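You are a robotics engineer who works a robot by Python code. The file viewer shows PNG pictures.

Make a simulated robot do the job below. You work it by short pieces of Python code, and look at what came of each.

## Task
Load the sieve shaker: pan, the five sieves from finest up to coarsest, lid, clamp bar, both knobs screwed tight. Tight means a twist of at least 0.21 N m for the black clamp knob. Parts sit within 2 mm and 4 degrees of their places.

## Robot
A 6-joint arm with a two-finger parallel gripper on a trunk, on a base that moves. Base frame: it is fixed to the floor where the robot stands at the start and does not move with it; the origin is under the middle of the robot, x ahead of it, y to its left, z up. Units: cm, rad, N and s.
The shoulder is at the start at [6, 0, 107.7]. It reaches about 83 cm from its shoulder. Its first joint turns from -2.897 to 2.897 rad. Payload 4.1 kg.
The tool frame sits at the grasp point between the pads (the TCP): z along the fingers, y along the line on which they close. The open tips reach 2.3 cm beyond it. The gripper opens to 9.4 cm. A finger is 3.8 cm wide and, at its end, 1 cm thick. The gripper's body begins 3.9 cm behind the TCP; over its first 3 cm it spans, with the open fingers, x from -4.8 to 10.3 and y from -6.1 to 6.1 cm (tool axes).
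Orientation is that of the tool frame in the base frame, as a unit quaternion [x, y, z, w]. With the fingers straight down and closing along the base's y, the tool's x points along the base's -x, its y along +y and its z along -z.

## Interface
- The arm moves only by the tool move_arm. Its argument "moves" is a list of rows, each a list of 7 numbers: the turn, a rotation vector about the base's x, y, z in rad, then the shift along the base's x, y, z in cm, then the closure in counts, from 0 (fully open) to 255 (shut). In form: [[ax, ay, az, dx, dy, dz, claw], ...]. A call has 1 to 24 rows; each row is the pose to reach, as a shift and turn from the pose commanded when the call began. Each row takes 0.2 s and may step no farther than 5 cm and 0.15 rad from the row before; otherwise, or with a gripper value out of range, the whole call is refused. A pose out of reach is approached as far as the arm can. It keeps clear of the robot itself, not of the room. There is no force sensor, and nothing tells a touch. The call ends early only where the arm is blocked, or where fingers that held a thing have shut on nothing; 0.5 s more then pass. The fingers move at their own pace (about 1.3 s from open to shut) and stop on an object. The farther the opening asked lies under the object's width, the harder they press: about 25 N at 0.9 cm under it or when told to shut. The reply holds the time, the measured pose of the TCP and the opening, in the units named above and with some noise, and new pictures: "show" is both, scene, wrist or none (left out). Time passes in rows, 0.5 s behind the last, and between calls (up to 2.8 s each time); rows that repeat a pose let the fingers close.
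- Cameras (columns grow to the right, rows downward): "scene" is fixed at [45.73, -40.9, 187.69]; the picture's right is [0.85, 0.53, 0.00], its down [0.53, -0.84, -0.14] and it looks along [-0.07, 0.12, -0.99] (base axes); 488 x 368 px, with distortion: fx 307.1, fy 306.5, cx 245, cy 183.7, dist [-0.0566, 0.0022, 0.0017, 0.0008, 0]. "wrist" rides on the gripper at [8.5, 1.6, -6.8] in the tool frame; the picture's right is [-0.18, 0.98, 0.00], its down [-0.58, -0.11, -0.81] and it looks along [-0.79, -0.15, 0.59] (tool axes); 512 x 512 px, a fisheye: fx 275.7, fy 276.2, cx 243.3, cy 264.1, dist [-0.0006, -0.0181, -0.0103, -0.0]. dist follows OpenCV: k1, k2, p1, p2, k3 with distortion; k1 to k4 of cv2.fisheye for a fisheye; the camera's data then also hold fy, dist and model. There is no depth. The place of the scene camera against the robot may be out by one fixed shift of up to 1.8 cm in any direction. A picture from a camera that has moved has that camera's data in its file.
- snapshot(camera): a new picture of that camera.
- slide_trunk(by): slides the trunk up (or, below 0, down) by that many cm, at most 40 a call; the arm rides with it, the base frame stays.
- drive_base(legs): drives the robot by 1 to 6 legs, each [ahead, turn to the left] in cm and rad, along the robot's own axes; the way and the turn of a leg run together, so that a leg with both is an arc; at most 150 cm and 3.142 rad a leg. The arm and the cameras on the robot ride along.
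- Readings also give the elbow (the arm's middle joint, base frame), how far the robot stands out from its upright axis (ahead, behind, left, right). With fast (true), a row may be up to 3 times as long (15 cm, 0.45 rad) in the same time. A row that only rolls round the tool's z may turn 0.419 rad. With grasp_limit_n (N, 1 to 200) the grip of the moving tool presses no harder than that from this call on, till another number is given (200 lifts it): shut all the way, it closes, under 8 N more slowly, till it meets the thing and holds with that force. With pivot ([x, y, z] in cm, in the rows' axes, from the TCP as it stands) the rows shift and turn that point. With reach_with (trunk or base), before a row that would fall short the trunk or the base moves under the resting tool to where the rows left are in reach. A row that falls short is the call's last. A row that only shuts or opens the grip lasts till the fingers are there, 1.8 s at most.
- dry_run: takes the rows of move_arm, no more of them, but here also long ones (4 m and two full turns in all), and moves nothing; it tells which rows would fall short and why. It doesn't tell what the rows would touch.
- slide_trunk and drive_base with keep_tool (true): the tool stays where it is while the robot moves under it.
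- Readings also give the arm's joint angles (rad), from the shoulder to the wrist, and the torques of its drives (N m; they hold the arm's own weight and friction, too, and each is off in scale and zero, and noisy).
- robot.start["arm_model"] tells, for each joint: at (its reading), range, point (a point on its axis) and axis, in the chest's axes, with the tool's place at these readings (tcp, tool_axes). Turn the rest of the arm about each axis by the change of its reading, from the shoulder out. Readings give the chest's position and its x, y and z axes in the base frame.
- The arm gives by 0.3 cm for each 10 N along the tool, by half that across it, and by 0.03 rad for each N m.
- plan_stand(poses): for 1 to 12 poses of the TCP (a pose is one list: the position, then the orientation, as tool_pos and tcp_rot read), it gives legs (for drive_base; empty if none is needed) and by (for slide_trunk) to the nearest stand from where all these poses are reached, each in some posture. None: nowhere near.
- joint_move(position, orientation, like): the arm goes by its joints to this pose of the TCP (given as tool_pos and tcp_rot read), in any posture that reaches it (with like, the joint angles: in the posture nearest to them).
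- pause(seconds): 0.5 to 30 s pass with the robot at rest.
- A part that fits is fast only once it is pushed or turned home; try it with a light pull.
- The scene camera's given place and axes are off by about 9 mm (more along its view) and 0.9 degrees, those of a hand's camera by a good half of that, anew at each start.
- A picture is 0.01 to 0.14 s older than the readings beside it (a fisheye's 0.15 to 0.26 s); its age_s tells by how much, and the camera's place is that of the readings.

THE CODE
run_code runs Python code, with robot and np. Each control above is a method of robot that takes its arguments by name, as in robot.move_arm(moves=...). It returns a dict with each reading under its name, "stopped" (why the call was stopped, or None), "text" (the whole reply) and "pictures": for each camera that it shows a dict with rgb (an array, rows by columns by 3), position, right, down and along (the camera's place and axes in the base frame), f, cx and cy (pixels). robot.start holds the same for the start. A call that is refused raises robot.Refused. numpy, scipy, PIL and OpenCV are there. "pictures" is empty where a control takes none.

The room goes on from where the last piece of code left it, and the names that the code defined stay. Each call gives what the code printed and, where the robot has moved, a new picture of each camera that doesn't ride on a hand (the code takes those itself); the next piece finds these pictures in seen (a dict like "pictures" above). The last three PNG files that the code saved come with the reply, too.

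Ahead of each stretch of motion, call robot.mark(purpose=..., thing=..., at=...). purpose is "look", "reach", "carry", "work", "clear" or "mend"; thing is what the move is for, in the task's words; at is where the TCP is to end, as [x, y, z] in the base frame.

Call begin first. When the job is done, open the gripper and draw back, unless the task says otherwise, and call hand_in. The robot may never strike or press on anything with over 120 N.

Request:
begin()

```text
The code runs in /workdir/runs/start0.
t: 0.0
tool_pos: [14.62, -36.28, 110.36]
tcp_rot: [0.0, 1.0, 0.0, 0.0]
opening: 9.4
joint angles: [1.339, 0.045, 0.0, 1.951, 0.0, 1.145, -1.339]
joint torques: [-0.76, -10.0, 0.61, -7.1, 0.03, 0.11, -0.07]
elbow: [7.15, -4.97, 138.55]
trunk travel left (down, up): [-50.7, 8.3]
robot x, y, heading: [0.12, 0.05, -0.001]
stands out: [25.5, 25.5, 26.8, 42.3]
chest position: [0.08, -0.03, 107.56]
chest axes: [[1.0, 0.0, 0.0], [0.0, 1.0, 0.0], [0.0, 0.0, 1.0]]
at 0 s; pictures: scene
```

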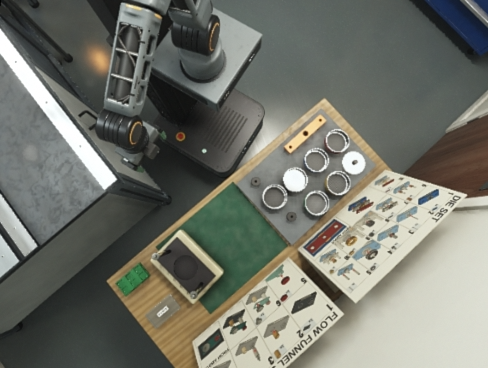

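```python
from PIL import Image
import cv2, json
print({k:v for k,v in robot.start.items() if k not in ('pictures',)})
s=robot.snapshot(camera='scene'); w=robot.snapshot(camera='wrist')
for n,r in (('scene',s),('wrist',w)):
    p=r['pictures'][n]; print({k:v for k,v in p.items() if k!='rgb'})
im=s['pictures']['scene']['rgb']
Image.fromarray(im).resize((1464,1104),Image.LANCZOS).save('a.png')
Image.fromarray(im[90:260,220:400]).resize((1260,1190),Image.LANCZOS).save('b.png')
Image.fromarray(w['pictures']['wrist']['rgb']).resize((1024,1024),Image.LANCZOS).save('c.png')
```

```text
{'stopped': None, 'text': 't: 0.0\ntool_pos: [14.62, -36.28, 110.36]\ntcp_rot: [0.0, 1.0, 0.0, 0.0]\nopening: 9.4\njoint angles: [1.339, 0.045, 0.0, 1.951, 0.0, 1.145, -1.339]\njoint torques: [-0.76, -10.0, 0.61, -7.1, 0.03, 0.11, -0.07]\nelbow: [7.15, -4.97, 138.55]\ntrunk travel left (down, up): [-50.7, 8.3]\nrobot x, y, heading: [0.12, 0.05, -0.001]\nstands out: [25.5, 25.5, 26.8, 42.3]\nchest position: [0.08, -0.03, 107.56]\nchest axes: [[1.0, 0.0, 0.0], [0.0, 1.0, 0.0], [0.0, 0.0, 1.0]]', 't': 0.0, 'tool_pos': [14.62, -36.28, 110.36], 'tcp_rot': [0.0, 1.0, 0.0, 0.0], 'opening': 9.4, 'joint angles': [1.339, 0.045, 0.0, 1.951, 0.0, 1.145, -1.339], 'joint torques': [-0.76, -10.0, 0.61, -7.1, 0.03, 0.11, -0.07], 'elbow': [7.15, -4.97, 138.55], 'trunk travel left (down, up)': [-50.7, 8.3], 'robot x, y, heading': [0.12, 0.05, -0.001], 'stands out': [25.5, 25.5, 26.8, 42.3], 'chest position': [0.08, -0.03, 107.56], 'chest axes': [[1.0, 0.0, 0.0], [0.0, 1.0, 0.0], [0.0, 0.0, 1.0]], 'arm_model': {'at': [1.33814, 0.04555, 0.0, 1.95163, -0.00017, 1.14441, -1.33814], 'range': [[-2.86234, 2.86234], [-1.46608, 2.05949], [0.0, 0.0], [0.03491, 2.56563], [-2.86234, 2.86234], [-2.00713, 2.00713], [-3.00197,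 3.00197]], 'point': [[6.0, 0.0, -16.08], [6.0, 0.0, 0.01], [6.1, -0.41, 9.36], [7.17, -4.9, 31.03], [9.78, -15.91, 29.87], [14.58, -36.2, 20.39], [14.58, -36.2, 13.39]], 'axis': [[0.0, 0.0, -1.0], [0.973, 0.2306, 0.0], [0.0, 0.0, 0.0], [0.973, 0.2306, 0.0], [0.2099, -0.8859, -0.4136], [0.973, 0.2306, -0.0001], [-0.0001, -0.0001, -1.0]], 'slides': [False, False, False, False, False, False, False], 'tcp': [14.58, -36.2, 2.69], 'tool_axes': [[-1.0, -0.0001, 0.0001], [-0.0001, 1.0, -0.0001], [-0.0001, -0.0001, -1.0]]}}
{'position': array([ 45.73, -40.9 , 187.69]), 'right': array([0.8453, 0.5343, 0.    ]), 'down': array([ 0.5293, -0.8373, -0.1368]), 'along': array([-0.0731,  0.1156, -0.9906]), 'f': 307.1, 'cx': 245.0, 'cy': 183.7, 'fy': 306.5, 'dist': array([-0.0566,  0.0022,  0.0017,  0.0008,  0.    ]), 'model': 'radial', 'age_s': 0.098}
{'position': array([  5.9 , -34.64, 117.32]), 'right': array([1.840e-01, 9.829e-01, 2.000e-04]), 'down': array([ 0.5817, -0.109 ,  0.8061]), 'along': array([ 0.7923, -0.1482, -0.5918]), 'f': 275.7, 'cx': 243.3, 'cy': 264.1, 'fy': 276.2, 'dist': array([-0.0006, -0.0181, -0.0103, -0.    ]), 'model': 'fisheye', 'age_s': 0.22}
at 0 s; pictures: a.png, b.png, c.png
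```

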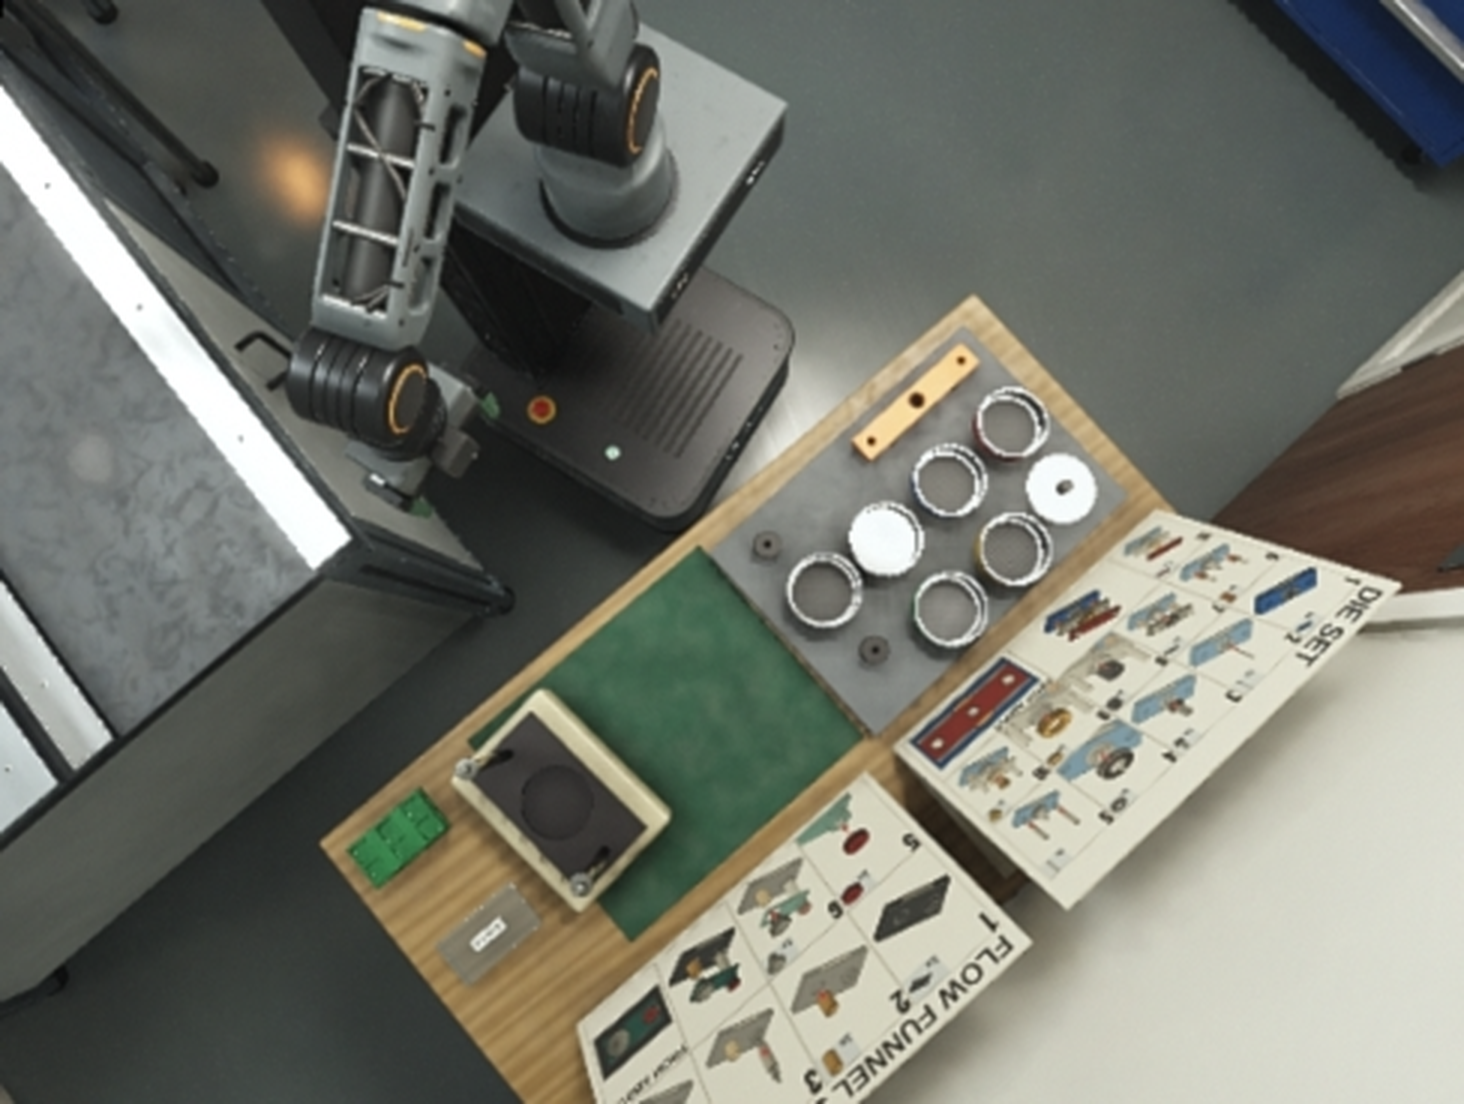

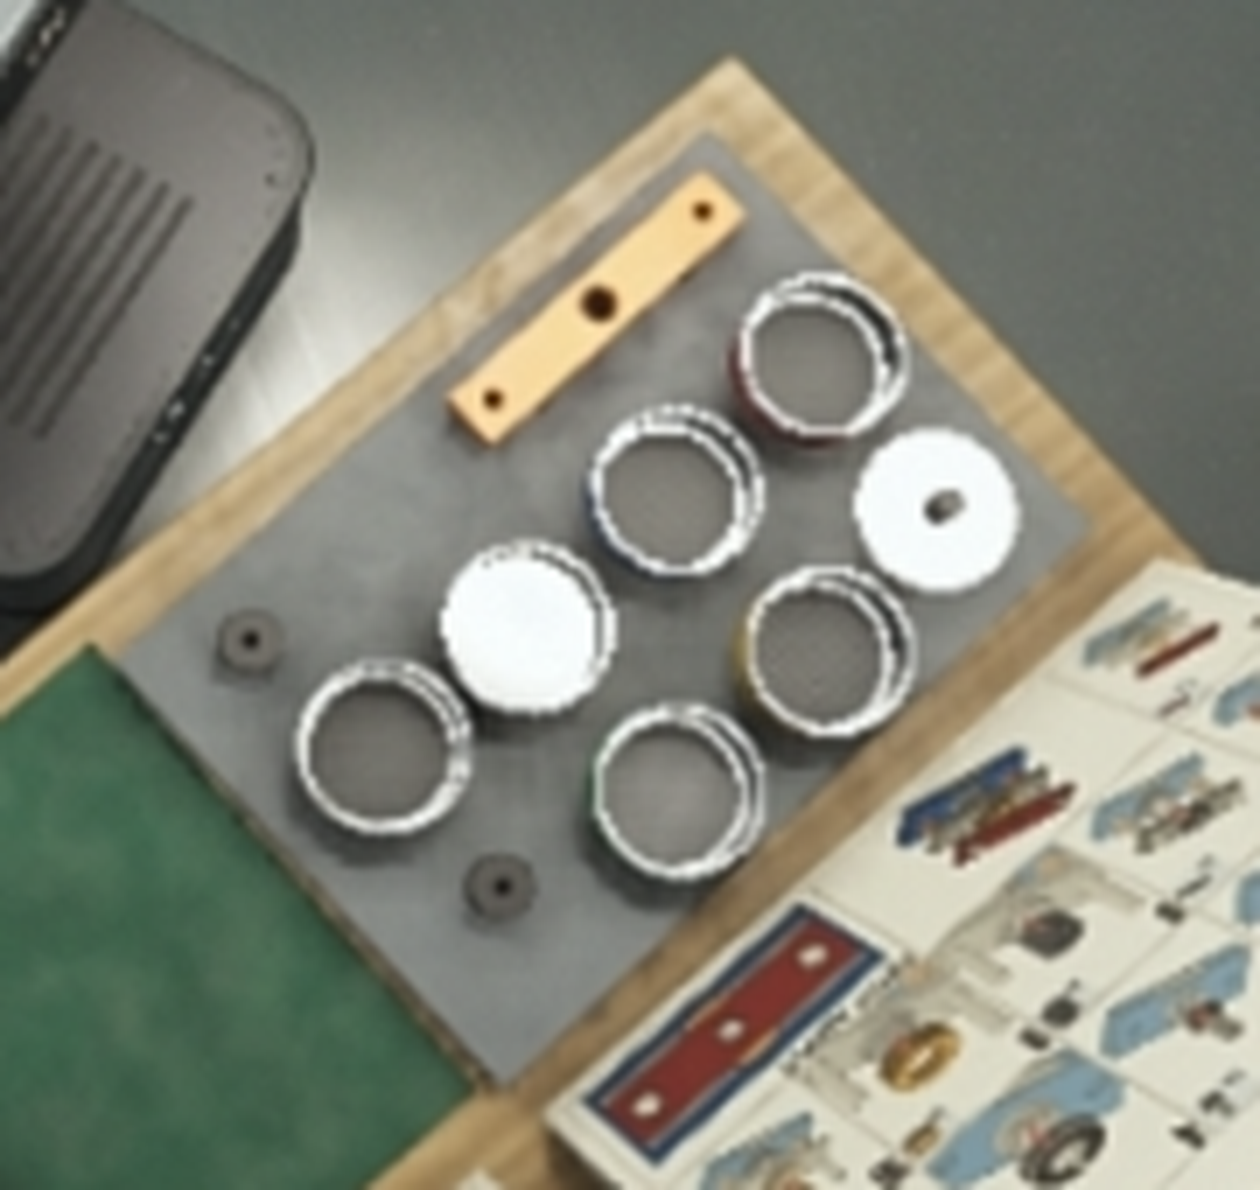

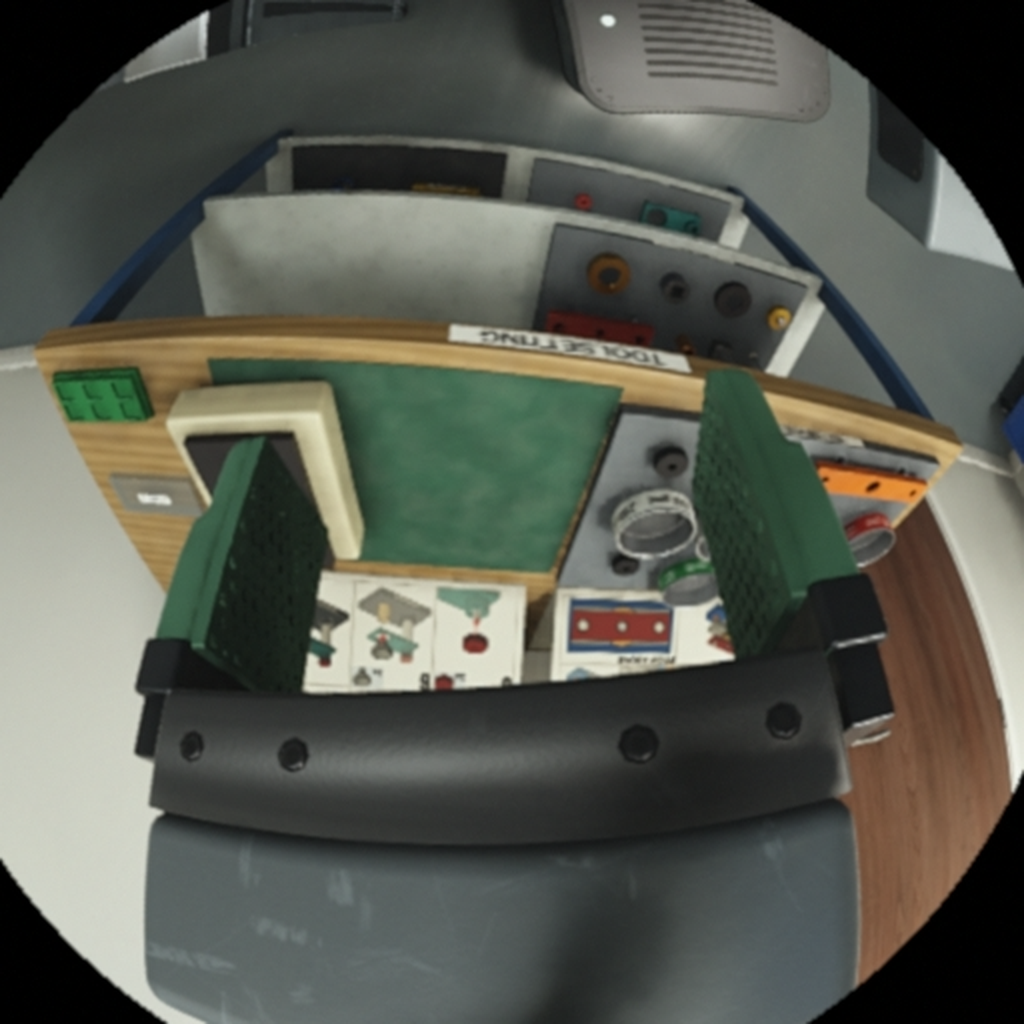

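```python
from scipy.spatial.transform import Rotation as Rot
from scipy.optimize import least_squares
np.set_printoptions(precision=3,suppress=True,linewidth=160)
def KD(p):
    return np.array([[p['f'],0,p['cx']],[0,p['fy'],p['cy']],[0,0,1.]]),np.array(p['dist'],float)
def Rc(p):
    M=np.stack([p['right'],p['down'],p['along']],1).astype(float)
    u,_,vt=np.linalg.svd(M); return u@vt
def rays(p,uv):
    uv=np.array(uv,float).reshape(-1,2);K,D=KD(p)
    if p['model']=='fisheye':
        x=(uv[:,0]-K[0,2])/K[0,0];y=(uv[:,1]-K[1,2])/K[1,1];td=np.hypot(x,y);t=td.copy()
        for _ in range(20):
            f=t*(1+D[0]*t**2+D[1]*t**4+D[2]*t**6+D[3]*t**8)-td
            t-=f/(1+3*D[0]*t**2+5*D[1]*t**4+7*D[2]*t**6+9*D[3]*t**8)
        s=np.sin(t)/np.maximum(td,1e-9)
        d=np.stack([x*s,y*s,np.cos(t)],1)
    else:
        n=cv2.undistortPoints(uv.reshape(-1,1,2),K,D).reshape(-1,2)
        d=np.c_[n,np.ones(len(n))];d/=np.linalg.norm(d,axis=1)[:,None]
    return d@Rc(p).T
def proj(p,X):
    X=np.array(X,float).reshape(-1,3);K,D=KD(p)
    c=(X-p['position'])@Rc(p)
    if p['model']=='fisheye':
        r=np.hypot(c[:,0],c[:,1]);t=np.arctan2(r,c[:,2])
        td=t*(1+D[0]*t**2+D[1]*t**4+D[2]*t**6+D[3]*t**8);s=td/np.maximum(r,1e-9)
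        return np.stack([K[0,0]*c[:,0]*s+K[0,2],K[1,1]*c[:,1]*s+K[1,2]],1)
    return cv2.projectPoints(c.reshape(-1,1,3),np.zeros(3),np.zeros(3),K,D)[0].reshape(-1,2)
def onz(p,uv,z):
    d=rays(p,uv);o=np.array(p['position']);return o+d*((z-o[2])/d[:,2])[:,None]
def tri(obs):
    A=np.zeros((3,3));b=np.zeros(3)
    for p,uv in obs:
        d=rays(p,uv)[0];M=np.eye(3)-np.outer(d,d);A+=M;b+=M@p['position']
    X=np.linalg.solve(A,b)
    return X,[np.round(proj(p,X)[0]-uv,1) for p,uv in obs]
def avg(cam,n=8):
    ps=[robot.snapshot(camera=cam)['pictures'][cam] for _ in range(n)]
    p=dict(ps[-1]);p['rgb']=np.mean([q['rgb'].astype(float) for q in ps],0).round().astype(np.uint8)
    for k in ('position','right','down','along'): p[k]=np.mean([q[k] for q in ps],0)
    return p
def crop(p,box,sc,name,rot=False,gamma=1):
    im=p['rgb'] if isinstance(p,dict) else p
    x0,y0,x1,y1=box
    c=im[y0:y1,x0:x1]
    if gamma!=1: c=(255*(c/255.)**gamma).astype(np.uint8)
    I=Image.fromarray(c).resize(((x1-x0)*sc,(y1-y0)*sc),Image.BICUBIC)
    if rot: I=I.rotate(180)
    I.save(name)
S0=avg('scene');W0=avg('wrist')
f3=lambda u,v:((u+.5)/3-.5,(v+.5)/3-.5)
f2=lambda u,v:((u+.5)/2-.5,(v+.5)/2-.5)
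for n,a,b in [('corner R',(321,845),(37,350)),('corner L',(972,295),(962,446)),('mat',(698,547),(622,388)),('knob',(767,543),(672,463)),('knob2',(875,650),(626,566)),('label',(488,933),(154,499))]:
    print(n,tri([(S0,f3(*a)),(W0,f2(*b))]))
crop(S0,(135,215,240,320),10,'a.png')
crop(S0,(235,100,380,245),8,'b.png')
crop(W0,(280,200,480,320),6,'c.png',True)
```

```text
corner R (array([ 16.907, -81.262,  81.763]), [array([ 2.9, -0.2]), array([-3.9, -0.6])])
corner L (array([45.302, 12.579, 83.703]), [array([0. , 0.2]), array([ 0.2, -0. ])])
mat (array([ 34.071, -29.919,  84.129]), [array([ 1. , -1.8]), array([-4.4,  0.4])])
knob (array([ 40.565, -25.899,  86.73 ]), [array([ 0.6, -1.4]), array([-3. ,  0.2])])
knob2 (array([ 56.914, -29.531,  86.204]), [array([ 0.8, -1.5]), array([-2.5,  0.1])])
label (array([ 38.115, -77.951,  84.202]), [array([ 2.2, -0.8]), array([-3.1, -0.1])])
at 0 s; pictures: a.png, b.png, c.png
```

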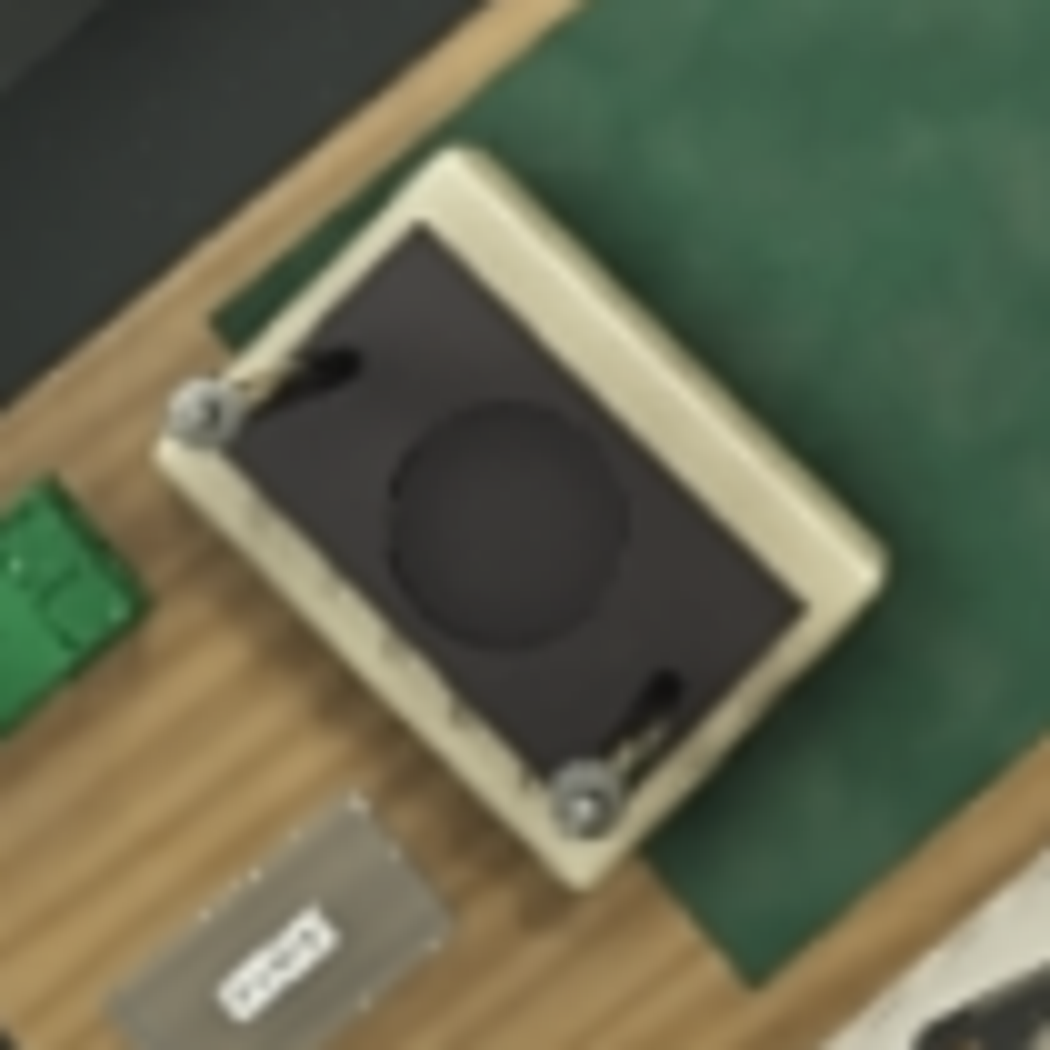

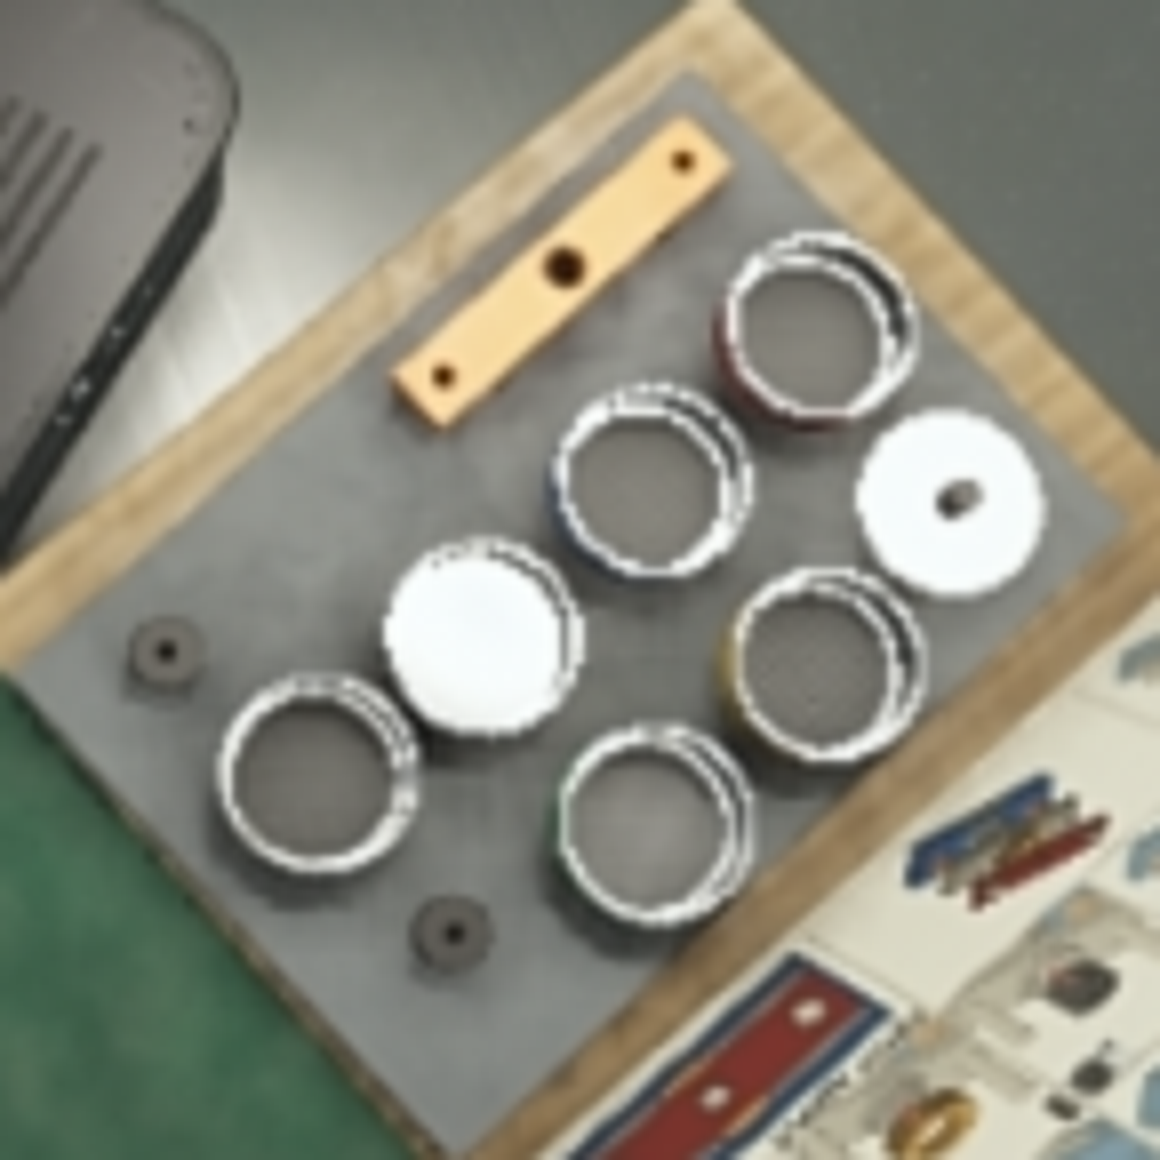

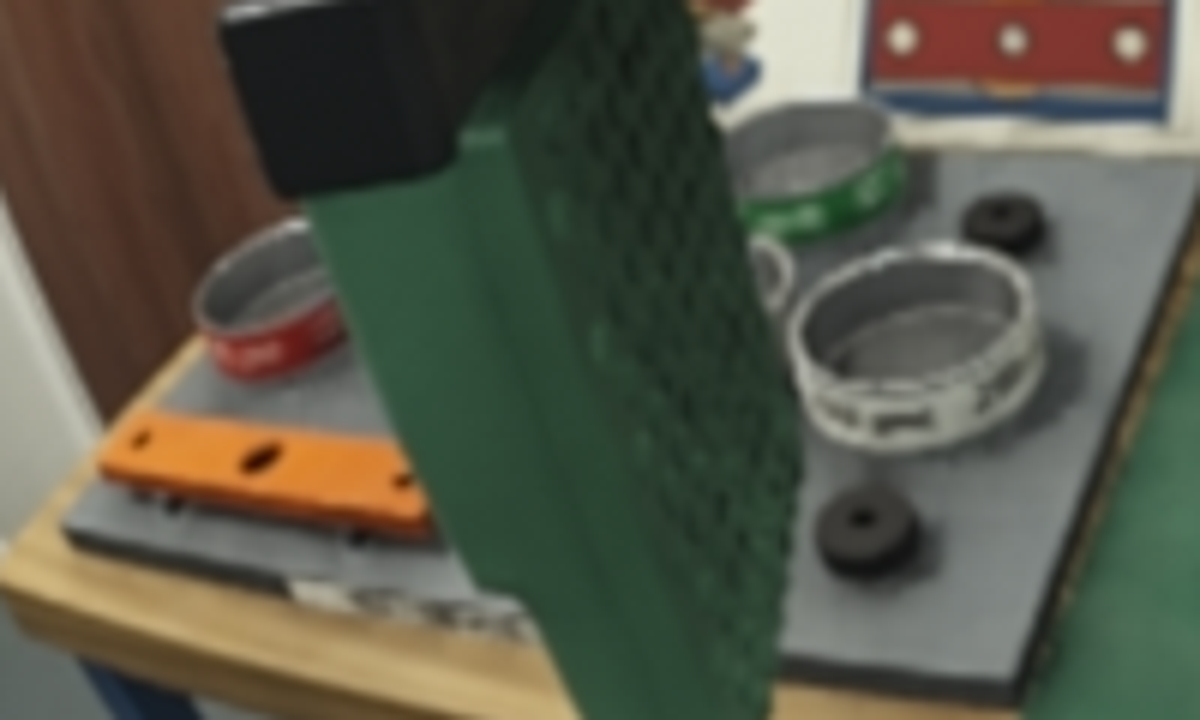

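```python
g=lambda u,v:(235+(u+.5)/8-.5,100+(v+.5)/8-.5)
P={}
for n,uv,z in [('white',(320,773),88),('pan',(484,637),88),('blue',(654,480),88),('red',(820,327),88),('green',(657,824),88),('yellow',(829,665),88),('lid',(951,503),86),('k1',(166,651),86.5),('k2',(454,932),86.5),('bar',(565,267),87),('barh1',(443,376),87),('barh2',(683,161),87)]:
    P[n]=onz(S0,g(*uv),z)[0];print(n,P[n])
print('dia',np.linalg.norm(onz(S0,g(217,773),88)-onz(S0,g(424,773),88)),np.linalg.norm(onz(S0,g(415,932),86.5)-onz(S0,g(492,932),86.5)), np.linalg.norm(P['barh1']-P['barh2']))
h=lambda u,v:(135+(u+.5)/10-.5,215+(v+.5)/10-.5)
for z in (88,90,92):
    print(z,onz(S0,[h(508,526),h(345,365),h(665,688)],z))
for z in (104,106,108,110):
    print(z,onz(S0,[h(203,412),h(584,800)],z))
print('posters',onz(S0,[f3(865,772),f3(897,742),f3(1155,510),f3(578,1020)],84))
for z in (105,110,115): print(onz(S0,[f3(1032,942),f3(1068,908),f3(1402,582)],z))
print('table',onz(S0,[f3(321,845),f3(972,295)],83.5))
print('cabinet',onz(S0,[f3(350,545),f3(0,90)],90),onz(S0,[f3(505,600)],0))
print('base',onz(S0,[f3(795,330),f3(680,520),f3(470,370)],25))
```

```text
white [ 48.718 -27.595  88.   ]
pan [ 51.481 -19.198  88.   ]
blue [54.065 -9.732 88.   ]
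red [56.667 -0.265 88.   ]
green [ 61.429 -22.033  88.   ]
yellow [ 64.127 -12.567  88.   ]
lid [65.457 -3.141 86.   ]
k1 [ 40.669 -26.467  86.5  ]
k2 [ 56.85  -30.046  86.5  ]
bar [46.262 -3.441 87.   ]
barh1 [ 44.338 -10.331  87.   ]
barh2 [48.144  3.371 87.   ]
dia 8.441625689983217 3.1662379086453694 14.220160057593406
88 [[ 36.666 -62.035  88.   ]
 [ 29.464 -60.654  88.   ]
 [ 43.625 -63.544  88.   ]]
90 [[ 36.848 -61.611  90.   ]
 [ 29.79  -60.258  90.   ]
 [ 43.667 -63.09   90.   ]]
92 [[ 37.03  -61.187  92.   ]
 [ 30.116 -59.862  92.   ]
 [ 43.71  -62.636  92.   ]]
104 [[ 29.531 -60.591 104.   ]
 [ 43.735 -63.49  104.   ]]
106 [[ 29.918 -60.12  106.   ]
 [ 43.783 -62.95  106.   ]]
108 [[ 30.305 -59.65  108.   ]
 [ 43.831 -62.411 108.   ]]
110 [[ 30.693 -59.179 110.   ]
 [ 43.878 -61.871 110.   ]]
posters [[ 63.211 -41.929  84.   ]
 [ 64.519 -37.248  84.   ]
 [ 76.379   1.286  84.   ]
 [ 50.881 -80.937  84.   ]]
[[ 79.585 -46.427 105.   ]
 [ 80.828 -42.288 105.   ]
 [ 93.373  -0.504 105.   ]]
[[ 77.538 -46.092 110.   ]
 [ 78.706 -42.204 110.   ]
 [ 90.492  -2.947 110.   ]]
[[ 75.491 -45.758 115.   ]
 [ 76.584 -42.12  115.   ]
 [ 87.612  -5.389 115.   ]]
table [[ 16.585 -81.21   83.5  ]
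 [ 45.271  12.734  83.5  ]]
cabinet [[  2.731 -51.165  90.   ]
 [-68.634 -29.157  90.   ]] [[ -2.861 -52.678   0.   ]]
base [[ 20.711  19.114  25.   ]
 [ 22.131 -22.354  25.   ]
 [-26.058 -19.383  25.   ]]
at 0 s; pictures: none, as the robot has not moved
```

```python
crop(S0,(85,100,180,185),12,'a.png',gamma=0.7)
crop(S0,(130,70,290,200),7,'b.png',gamma=0.6)
crop(W0,(0,0,512,512),2,'c.png',gamma=0.6)
Rt0=Rot.from_quat(robot.start['tcp_rot']).as_matrix()
T=dict(W0);T['position']=np.array([8.5,1.6,-6.8])
for k in ('right','down','along'): T[k]=Rt0.T@W0[k]
print(T['right'],T['down'],T['along'], Rt0.T@(W0['position']-np.array(robot.start['tool_pos'])))
print('front edge',onz(T,[f2(165,690),f2(500,690),f2(835,650)],-3.9))
print('tips',onz(T,[f2(265,437),f2(240,443),f2(710,372),f2(750,371)],2.3))
def ony(p,uv,y):
    d=rays(p,uv);o=np.array(p['position']);return o+d*((y-o[1])/d[:,1])[:,None]
def onx(p,uv,x):
    d=rays(p,uv);o=np.array(p['position']);return o+d*((x-o[0])/d[:,0])[:,None]
print('pad L',ony(T,[f2(266,438),f2(328,535),f2(200,648),f2(303,688)],-4.7))
print('pad R',ony(T,[f2(708,374),f2(694,480),f2(795,595),f2(735,655)],4.7))
for x in (2,3,4,4.8):
    print(x,onx(T,[f2(165,690),f2(835,650),f2(150,803),f2(850,788),f2(150,830),f2(850,810),f2(146,880),f2(860,920)],x))
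q=[0,1,0,0]
poses=[[65.5,-3,88]+q,[64,-12.5,88]+q,[43.8,-63,114]+q,[36.8,-61.5,93]+q,[40.6,-26,88]+q]
print(robot.plan_stand(poses=poses))
print(w['text'])
```

```text
[-0.184  0.983 -0.   ] [-0.582 -0.109 -0.806] [-0.792 -0.148  0.592] [ 8.72  1.64 -6.96]
front edge [[ 0.517 -6.351 -3.9  ]
 [ 0.435  0.294 -3.9  ]
 [ 0.266  5.867 -3.9  ]]
tips [[ 0.95  -5.238  2.3  ]
 [ 0.93  -5.997  2.3  ]
 [ 1.001  5.055  2.3  ]
 [ 0.954  6.011  2.3  ]]
pad L [[ 1.5   -4.7    1.596]
 [-2.129 -4.7    1.514]
 [ 1.565 -4.7   -3.474]
 [-2.201 -4.7   -2.752]]
pad R [[ 1.641  4.7    1.466]
 [-1.541  4.7    1.453]
 [ 1.797  4.7   -3.523]
 [-1.823  4.7   -2.89 ]]
2 [[ 2.    -4.874 -4.439]
 [ 2.     4.968 -4.511]
 [ 2.    -4.75  -6.335]
 [ 2.     4.76  -6.344]
 [ 2.    -4.676 -6.765]
 [ 2.     4.717 -6.62 ]
 [ 2.    -4.668 -7.594]
 [ 2.     4.751 -8.115]]
3 [[ 3.    -3.878 -4.802]
 [ 3.     4.45  -4.863]
 [ 3.    -3.773 -6.406]
 [ 3.     4.274 -6.414]
 [ 3.    -3.711 -6.77 ]
 [ 3.     4.237 -6.647]
 [ 3.    -3.704 -7.472]
 [ 3.     4.267 -7.913]]
4 [[ 4.    -2.882 -5.165]
 [ 4.     3.932 -5.215]
 [ 4.    -2.796 -6.478]
 [ 4.     3.788 -6.484]
 [ 4.    -2.745 -6.776]
 [ 4.     3.758 -6.675]
 [ 4.    -2.74  -7.35 ]
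 [ 4.     3.782 -7.71 ]]
4.8 [[ 4.8   -2.085 -5.456]
 [ 4.8    3.517 -5.497]
 [ 4.8   -2.014 -6.535]
 [ 4.8    3.399 -6.54 ]
 [ 4.8   -1.973 -6.78 ]
 [ 4.8    3.374 -6.697]
 [ 4.8   -1.968 -7.252]
 [ 4.8    3.394 -7.549]]
{'stopped': None, 'text': 'legs: [[0.0, -1.107], [16.77, 0.0], [0.0, 0.845]]\nby: 0.0', 'legs': [[0.0, -1.107], [16.77, 0.0], [0.0, 0.845]], 'by': 0.0, 'pictures': {}}
taken
at 0 s; pictures: scene, a.png, b.png, c.png
```

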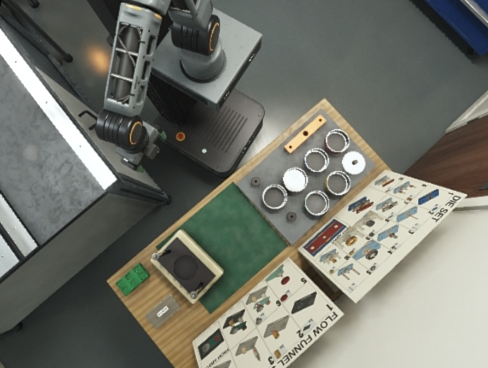

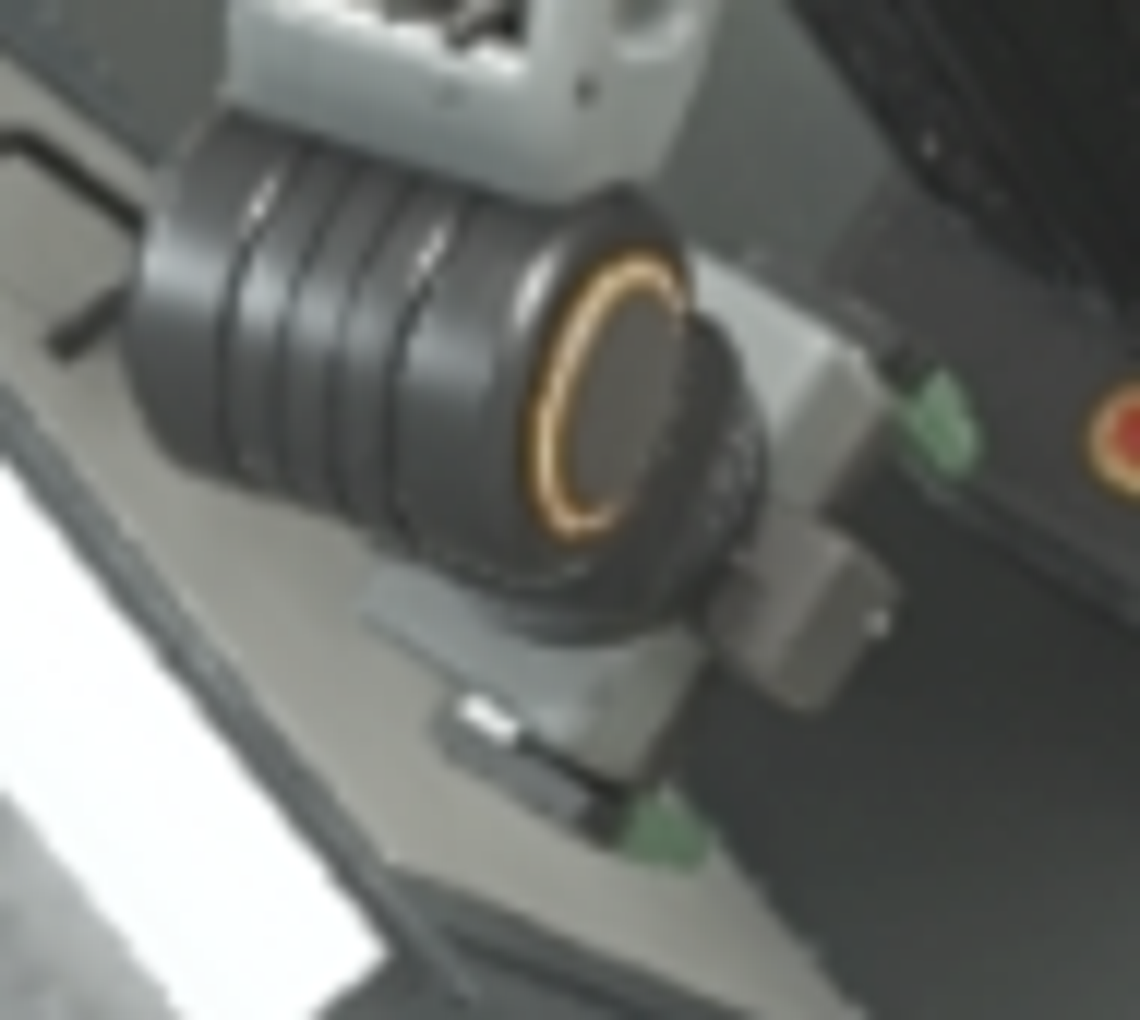

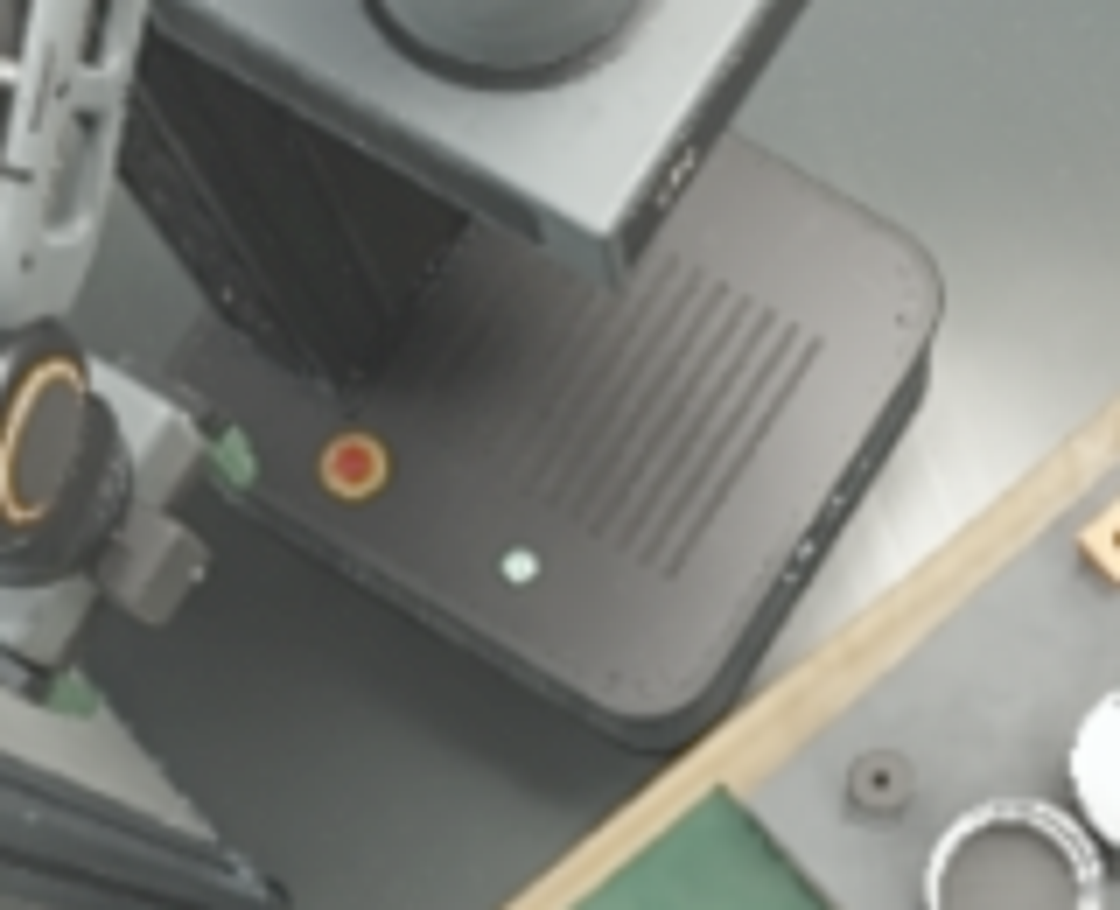

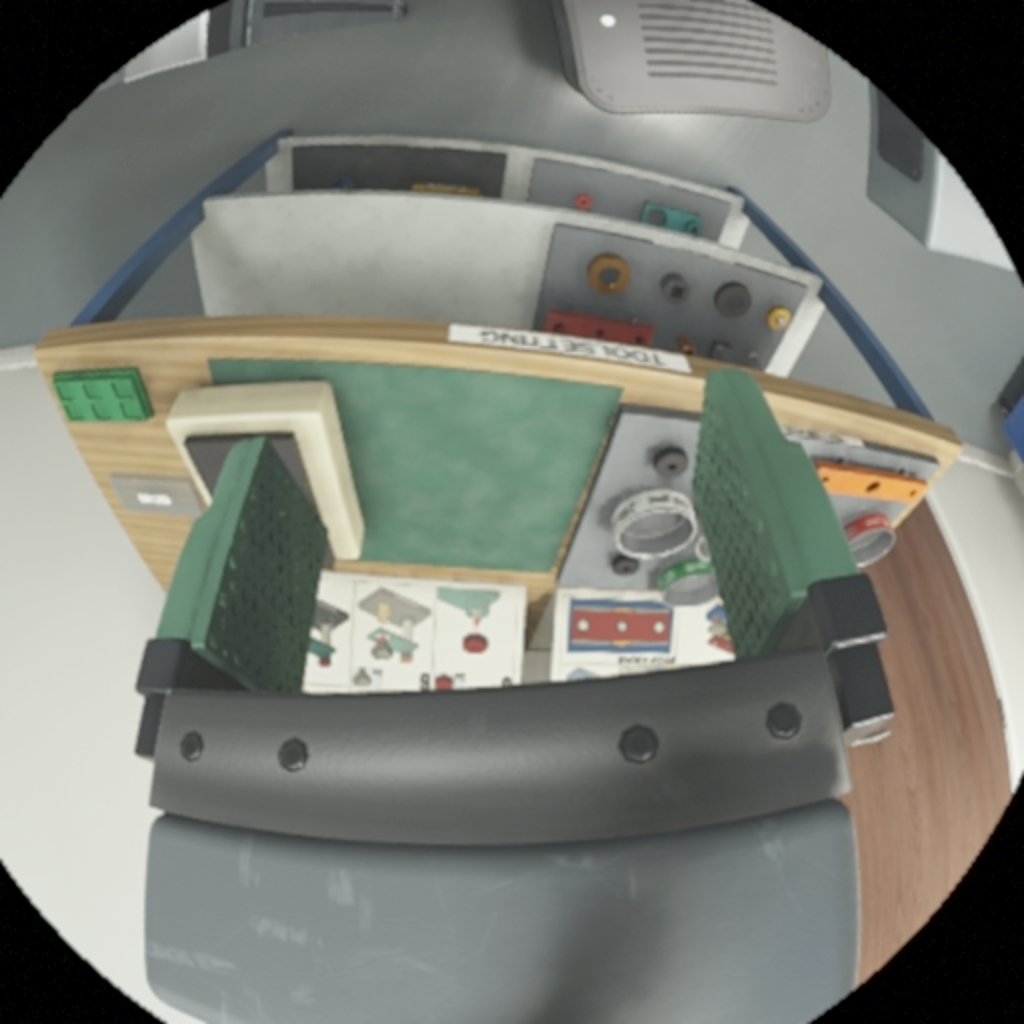

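```python
U=np.array([0.956,-0.292,0]);V=np.array([0.292,0.956,0])
uvf=lambda X:np.c_[np.atleast_2d(X)@U,np.atleast_2d(X)@V,np.atleast_2d(X)[:,2]]
print('feet',uvf(onz(W0,[f2(285,133),f2(735,190)],0)))
print('edge',uvf(onz(W0,[f2(37,350),f2(450,340),f2(690,372),f2(962,446)],83.5)))
for z in (10,20,30): print('low shelf',uvf(onz(W0,[f2(280,138),f2(745,200)],z)))
for z in (45,55): print('mid shelf',uvf(onz(W0,[f2(205,201),f2(820,280)],z)))
for z in (75,80): print('cab',uvf(onz(S0,[f3(355,540),f3(0,70)],z)))
print('cab foot',uvf(onz(S0,[f3(512,598)],0)),uvf(onz(W0,[f2(403,12)],0)))
for z in (15,20,25): print('base',onz(W0,[f2(570,80),f2(600,110),f2(800,120),f2(830,100),f2(555,10)],z))
```

```text
feet [[ 41.817 -70.558   0.   ]
 [ 42.761  26.855   0.   ]]
edge [[ 38.971 -69.695  83.5  ]
 [ 38.806 -31.524  83.5  ]
 [ 38.999 -12.667  83.5  ]
 [ 39.806  25.532  83.5  ]]
low shelf [[ 40.613 -68.282  10.   ]
 [ 41.976  24.836  10.   ]]
low shelf [[ 38.297 -64.844  20.   ]
 [ 39.533  19.597  20.   ]]
low shelf [[ 35.981 -61.407  30.   ]
 [ 37.09   14.357  30.   ]]
mid shelf [[ 41.087 -68.287  45.   ]
 [ 42.12   24.338  45.   ]]
mid shelf [[ 37.584 -63.185  55.   ]
 [ 38.474  16.631  55.   ]]
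cab [[ 11.612 -50.684  75.   ]
 [-77.229 -49.63   75.   ]]
cab [[ 13.567 -49.577  80.   ]
 [-71.333 -48.57   80.   ]]
cab foot [[ 13.269 -49.841   0.   ]] [[ 14.135 -47.392   0.   ]]
base [[ 19.499 -22.884  15.   ]
 [ 25.943 -18.425  15.   ]
 [ 26.331  21.407  15.   ]
 [ 20.283  28.737  15.   ]
 [  4.897 -23.185  15.   ]]
base [[ 18.835 -23.459  20.   ]
 [ 24.964 -19.217  20.   ]
 [ 25.332  18.668  20.   ]
 [ 19.58   25.64   20.   ]
 [  4.946 -23.745  20.   ]]
base [[ 18.17  -24.033  25.   ]
 [ 23.984 -20.009  25.   ]
 [ 24.334  15.929  25.   ]
 [ 18.877  22.543  25.   ]
 [  4.995 -24.305  25.   ]]
at 0 s; pictures: none, as the robot has not moved
```

```python
robot.mark(purpose='reach',thing='pan',at=[11,-52.5,110.4])
r=robot.drive_base(legs=[[0,-1.78],[16.8,1.48]])
print(r['text'])
W1=avg('wrist');S1=avg('scene')
crop(W1,(0,0,512,512),2,'a.png',True)
```

```text
t: 8.4
tool_pos: [11.86, -51.8, 110.37]
tcp_rot: [0.138, 0.99, 0.0, 0.0]
opening: 9.4
joint angles: [1.339, 0.045, 0.0, 1.953, 0.0, 1.143, -1.339]
joint torques: [-0.8, -10.1, 0.1, -7.51, -0.04, 0.1, 0.0]
elbow: [13.33, -19.73, 139.08]
trunk travel left (down, up): [-50.7, 8.3]
robot x, y, heading: [8.13, -13.29, -0.282]
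stands out: [25.6, 26.2, 26.8, 42.3]
chest position: [7.84, -12.9, 107.66]
chest axes: [[0.9617, -0.2743, -0.0002], [0.2743, 0.9617, 0.0], [0.0002, -0.0001, 1.0]]
at 8 s; pictures: scene, a.png
```

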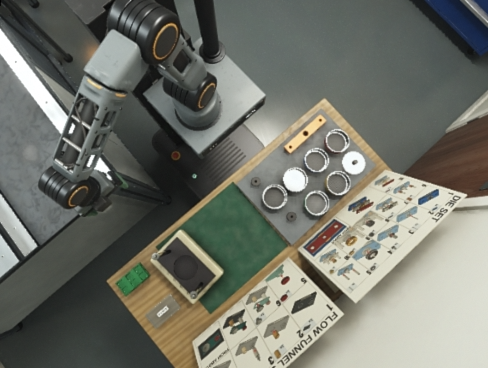

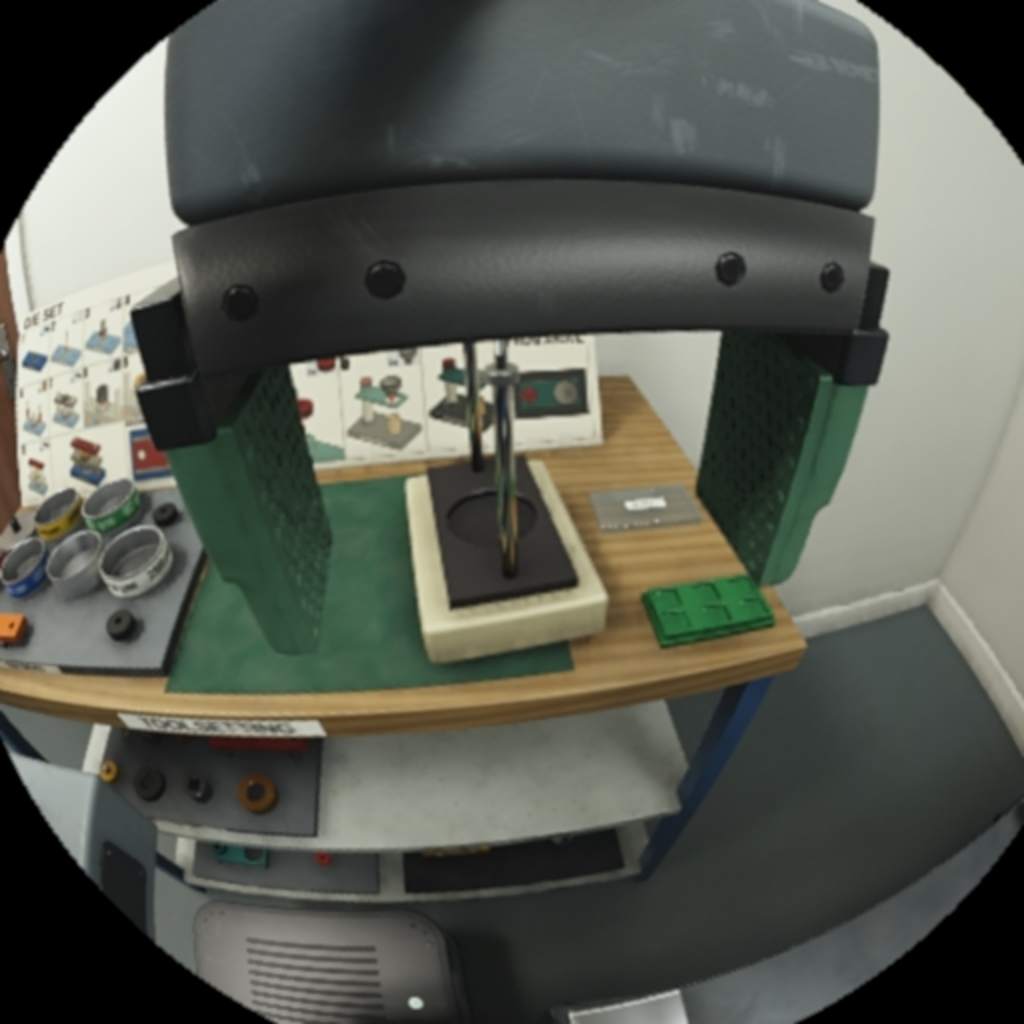

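```python
crop(W1,(200,170,320,350),7,'a.png',True,0.8)
crop(W1,(400,170,512,285),10,'b.png',True)
ps=[robot.snapshot(camera='wrist') for _ in range(6)]
print(ps[0].keys())
for p in ps: q=p['pictures']['wrist'];print(q['position'],q['along'])
r2=lambda u,v:(511-((u+.5)/2-.5),511-((v+.5)/2-.5))
for n,a,b in [('rod1 foot',h(345,365),r2(511,572)),('rod2 foot',h(665,688),r2(478,468)),('collar1',h(203,412),r2(502,373)),('plate c1',h(420,222),r2(450,601)),('plate c2',h(806,606),r2(427,463)),('centre',h(508,526),r2(492,517)),('k1',g(166,651),r2(120,620))]:
    print(n,tri([(S0,a),(W1,b)]))
print(tri([(W0,f2(672,463)),(W1,r2(120,620))]))
print(tri([(W0,f2(154,499)),(W1,r2(645,503))]))
print(tri([(W0,f2(622,388)),(W1,r2(166,692))]))
print(tri([(W0,f2(209,360)),(W1,r2(574,669))]))
```

```text
dict_keys(['stopped', 'text', 'taken', 'pictures'])
[  3.99 -47.99 117.35] [ 0.721 -0.361 -0.592]
[  3.99 -47.99 117.35] [ 0.721 -0.361 -0.592]
[  3.99 -47.99 117.35] [ 0.721 -0.361 -0.592]
[  3.99 -47.99 117.35] [ 0.721 -0.361 -0.592]
[  3.99 -47.99 117.35] [ 0.721 -0.361 -0.592]
[  3.99 -47.99 117.35] [ 0.721 -0.361 -0.592]
rod1 foot (array([ 29.909, -59.648,  89.917]), [array([ 1.5, -1.5]), array([-4.1,  1.5])])
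rod2 foot (array([ 43.767, -62.59 ,  89.681]), [array([ 1.3, -1.4]), array([-2.9,  1. ])])
collar1 (array([ 29.969, -59.635, 105.128]), [array([ 2.1, -1.8]), array([-5.9,  2. ])])
plate c1 (array([ 29.329, -54.731,  89.748]), [array([ 1.2, -1.5]), array([-4. ,  1.6])])
plate c2 (array([ 46.045, -58.245,  90.127]), [array([ 0.8, -1. ]), array([-1.9,  0.7])])
centre (array([ 36.915, -61.121,  89.4  ]), [array([ 1.4, -1.5]), array([-3.5,  1.3])])
k1 (array([ 40.661, -26.467,  87.035]), [array([ 0. , -0.2]), array([-0.4,  0.2])])
(array([ 43.35 , -24.687,  84.546]), [array([-0. ,  1.1]), array([-0.2, -1. ])])
(array([ 39.185, -78.28 ,  83.266]), [array([-0. , -0.3]), array([0.1, 0.3])])
(array([ 35.735, -28.884,  82.137]), [array([-0. , -0.2]), array([0. , 0.2])])
(array([ 25.528, -62.091,  81.771]), [array([-0.1, -0.6]), array([0.2, 0.6])])
at 8 s; pictures: a.png, b.png
```

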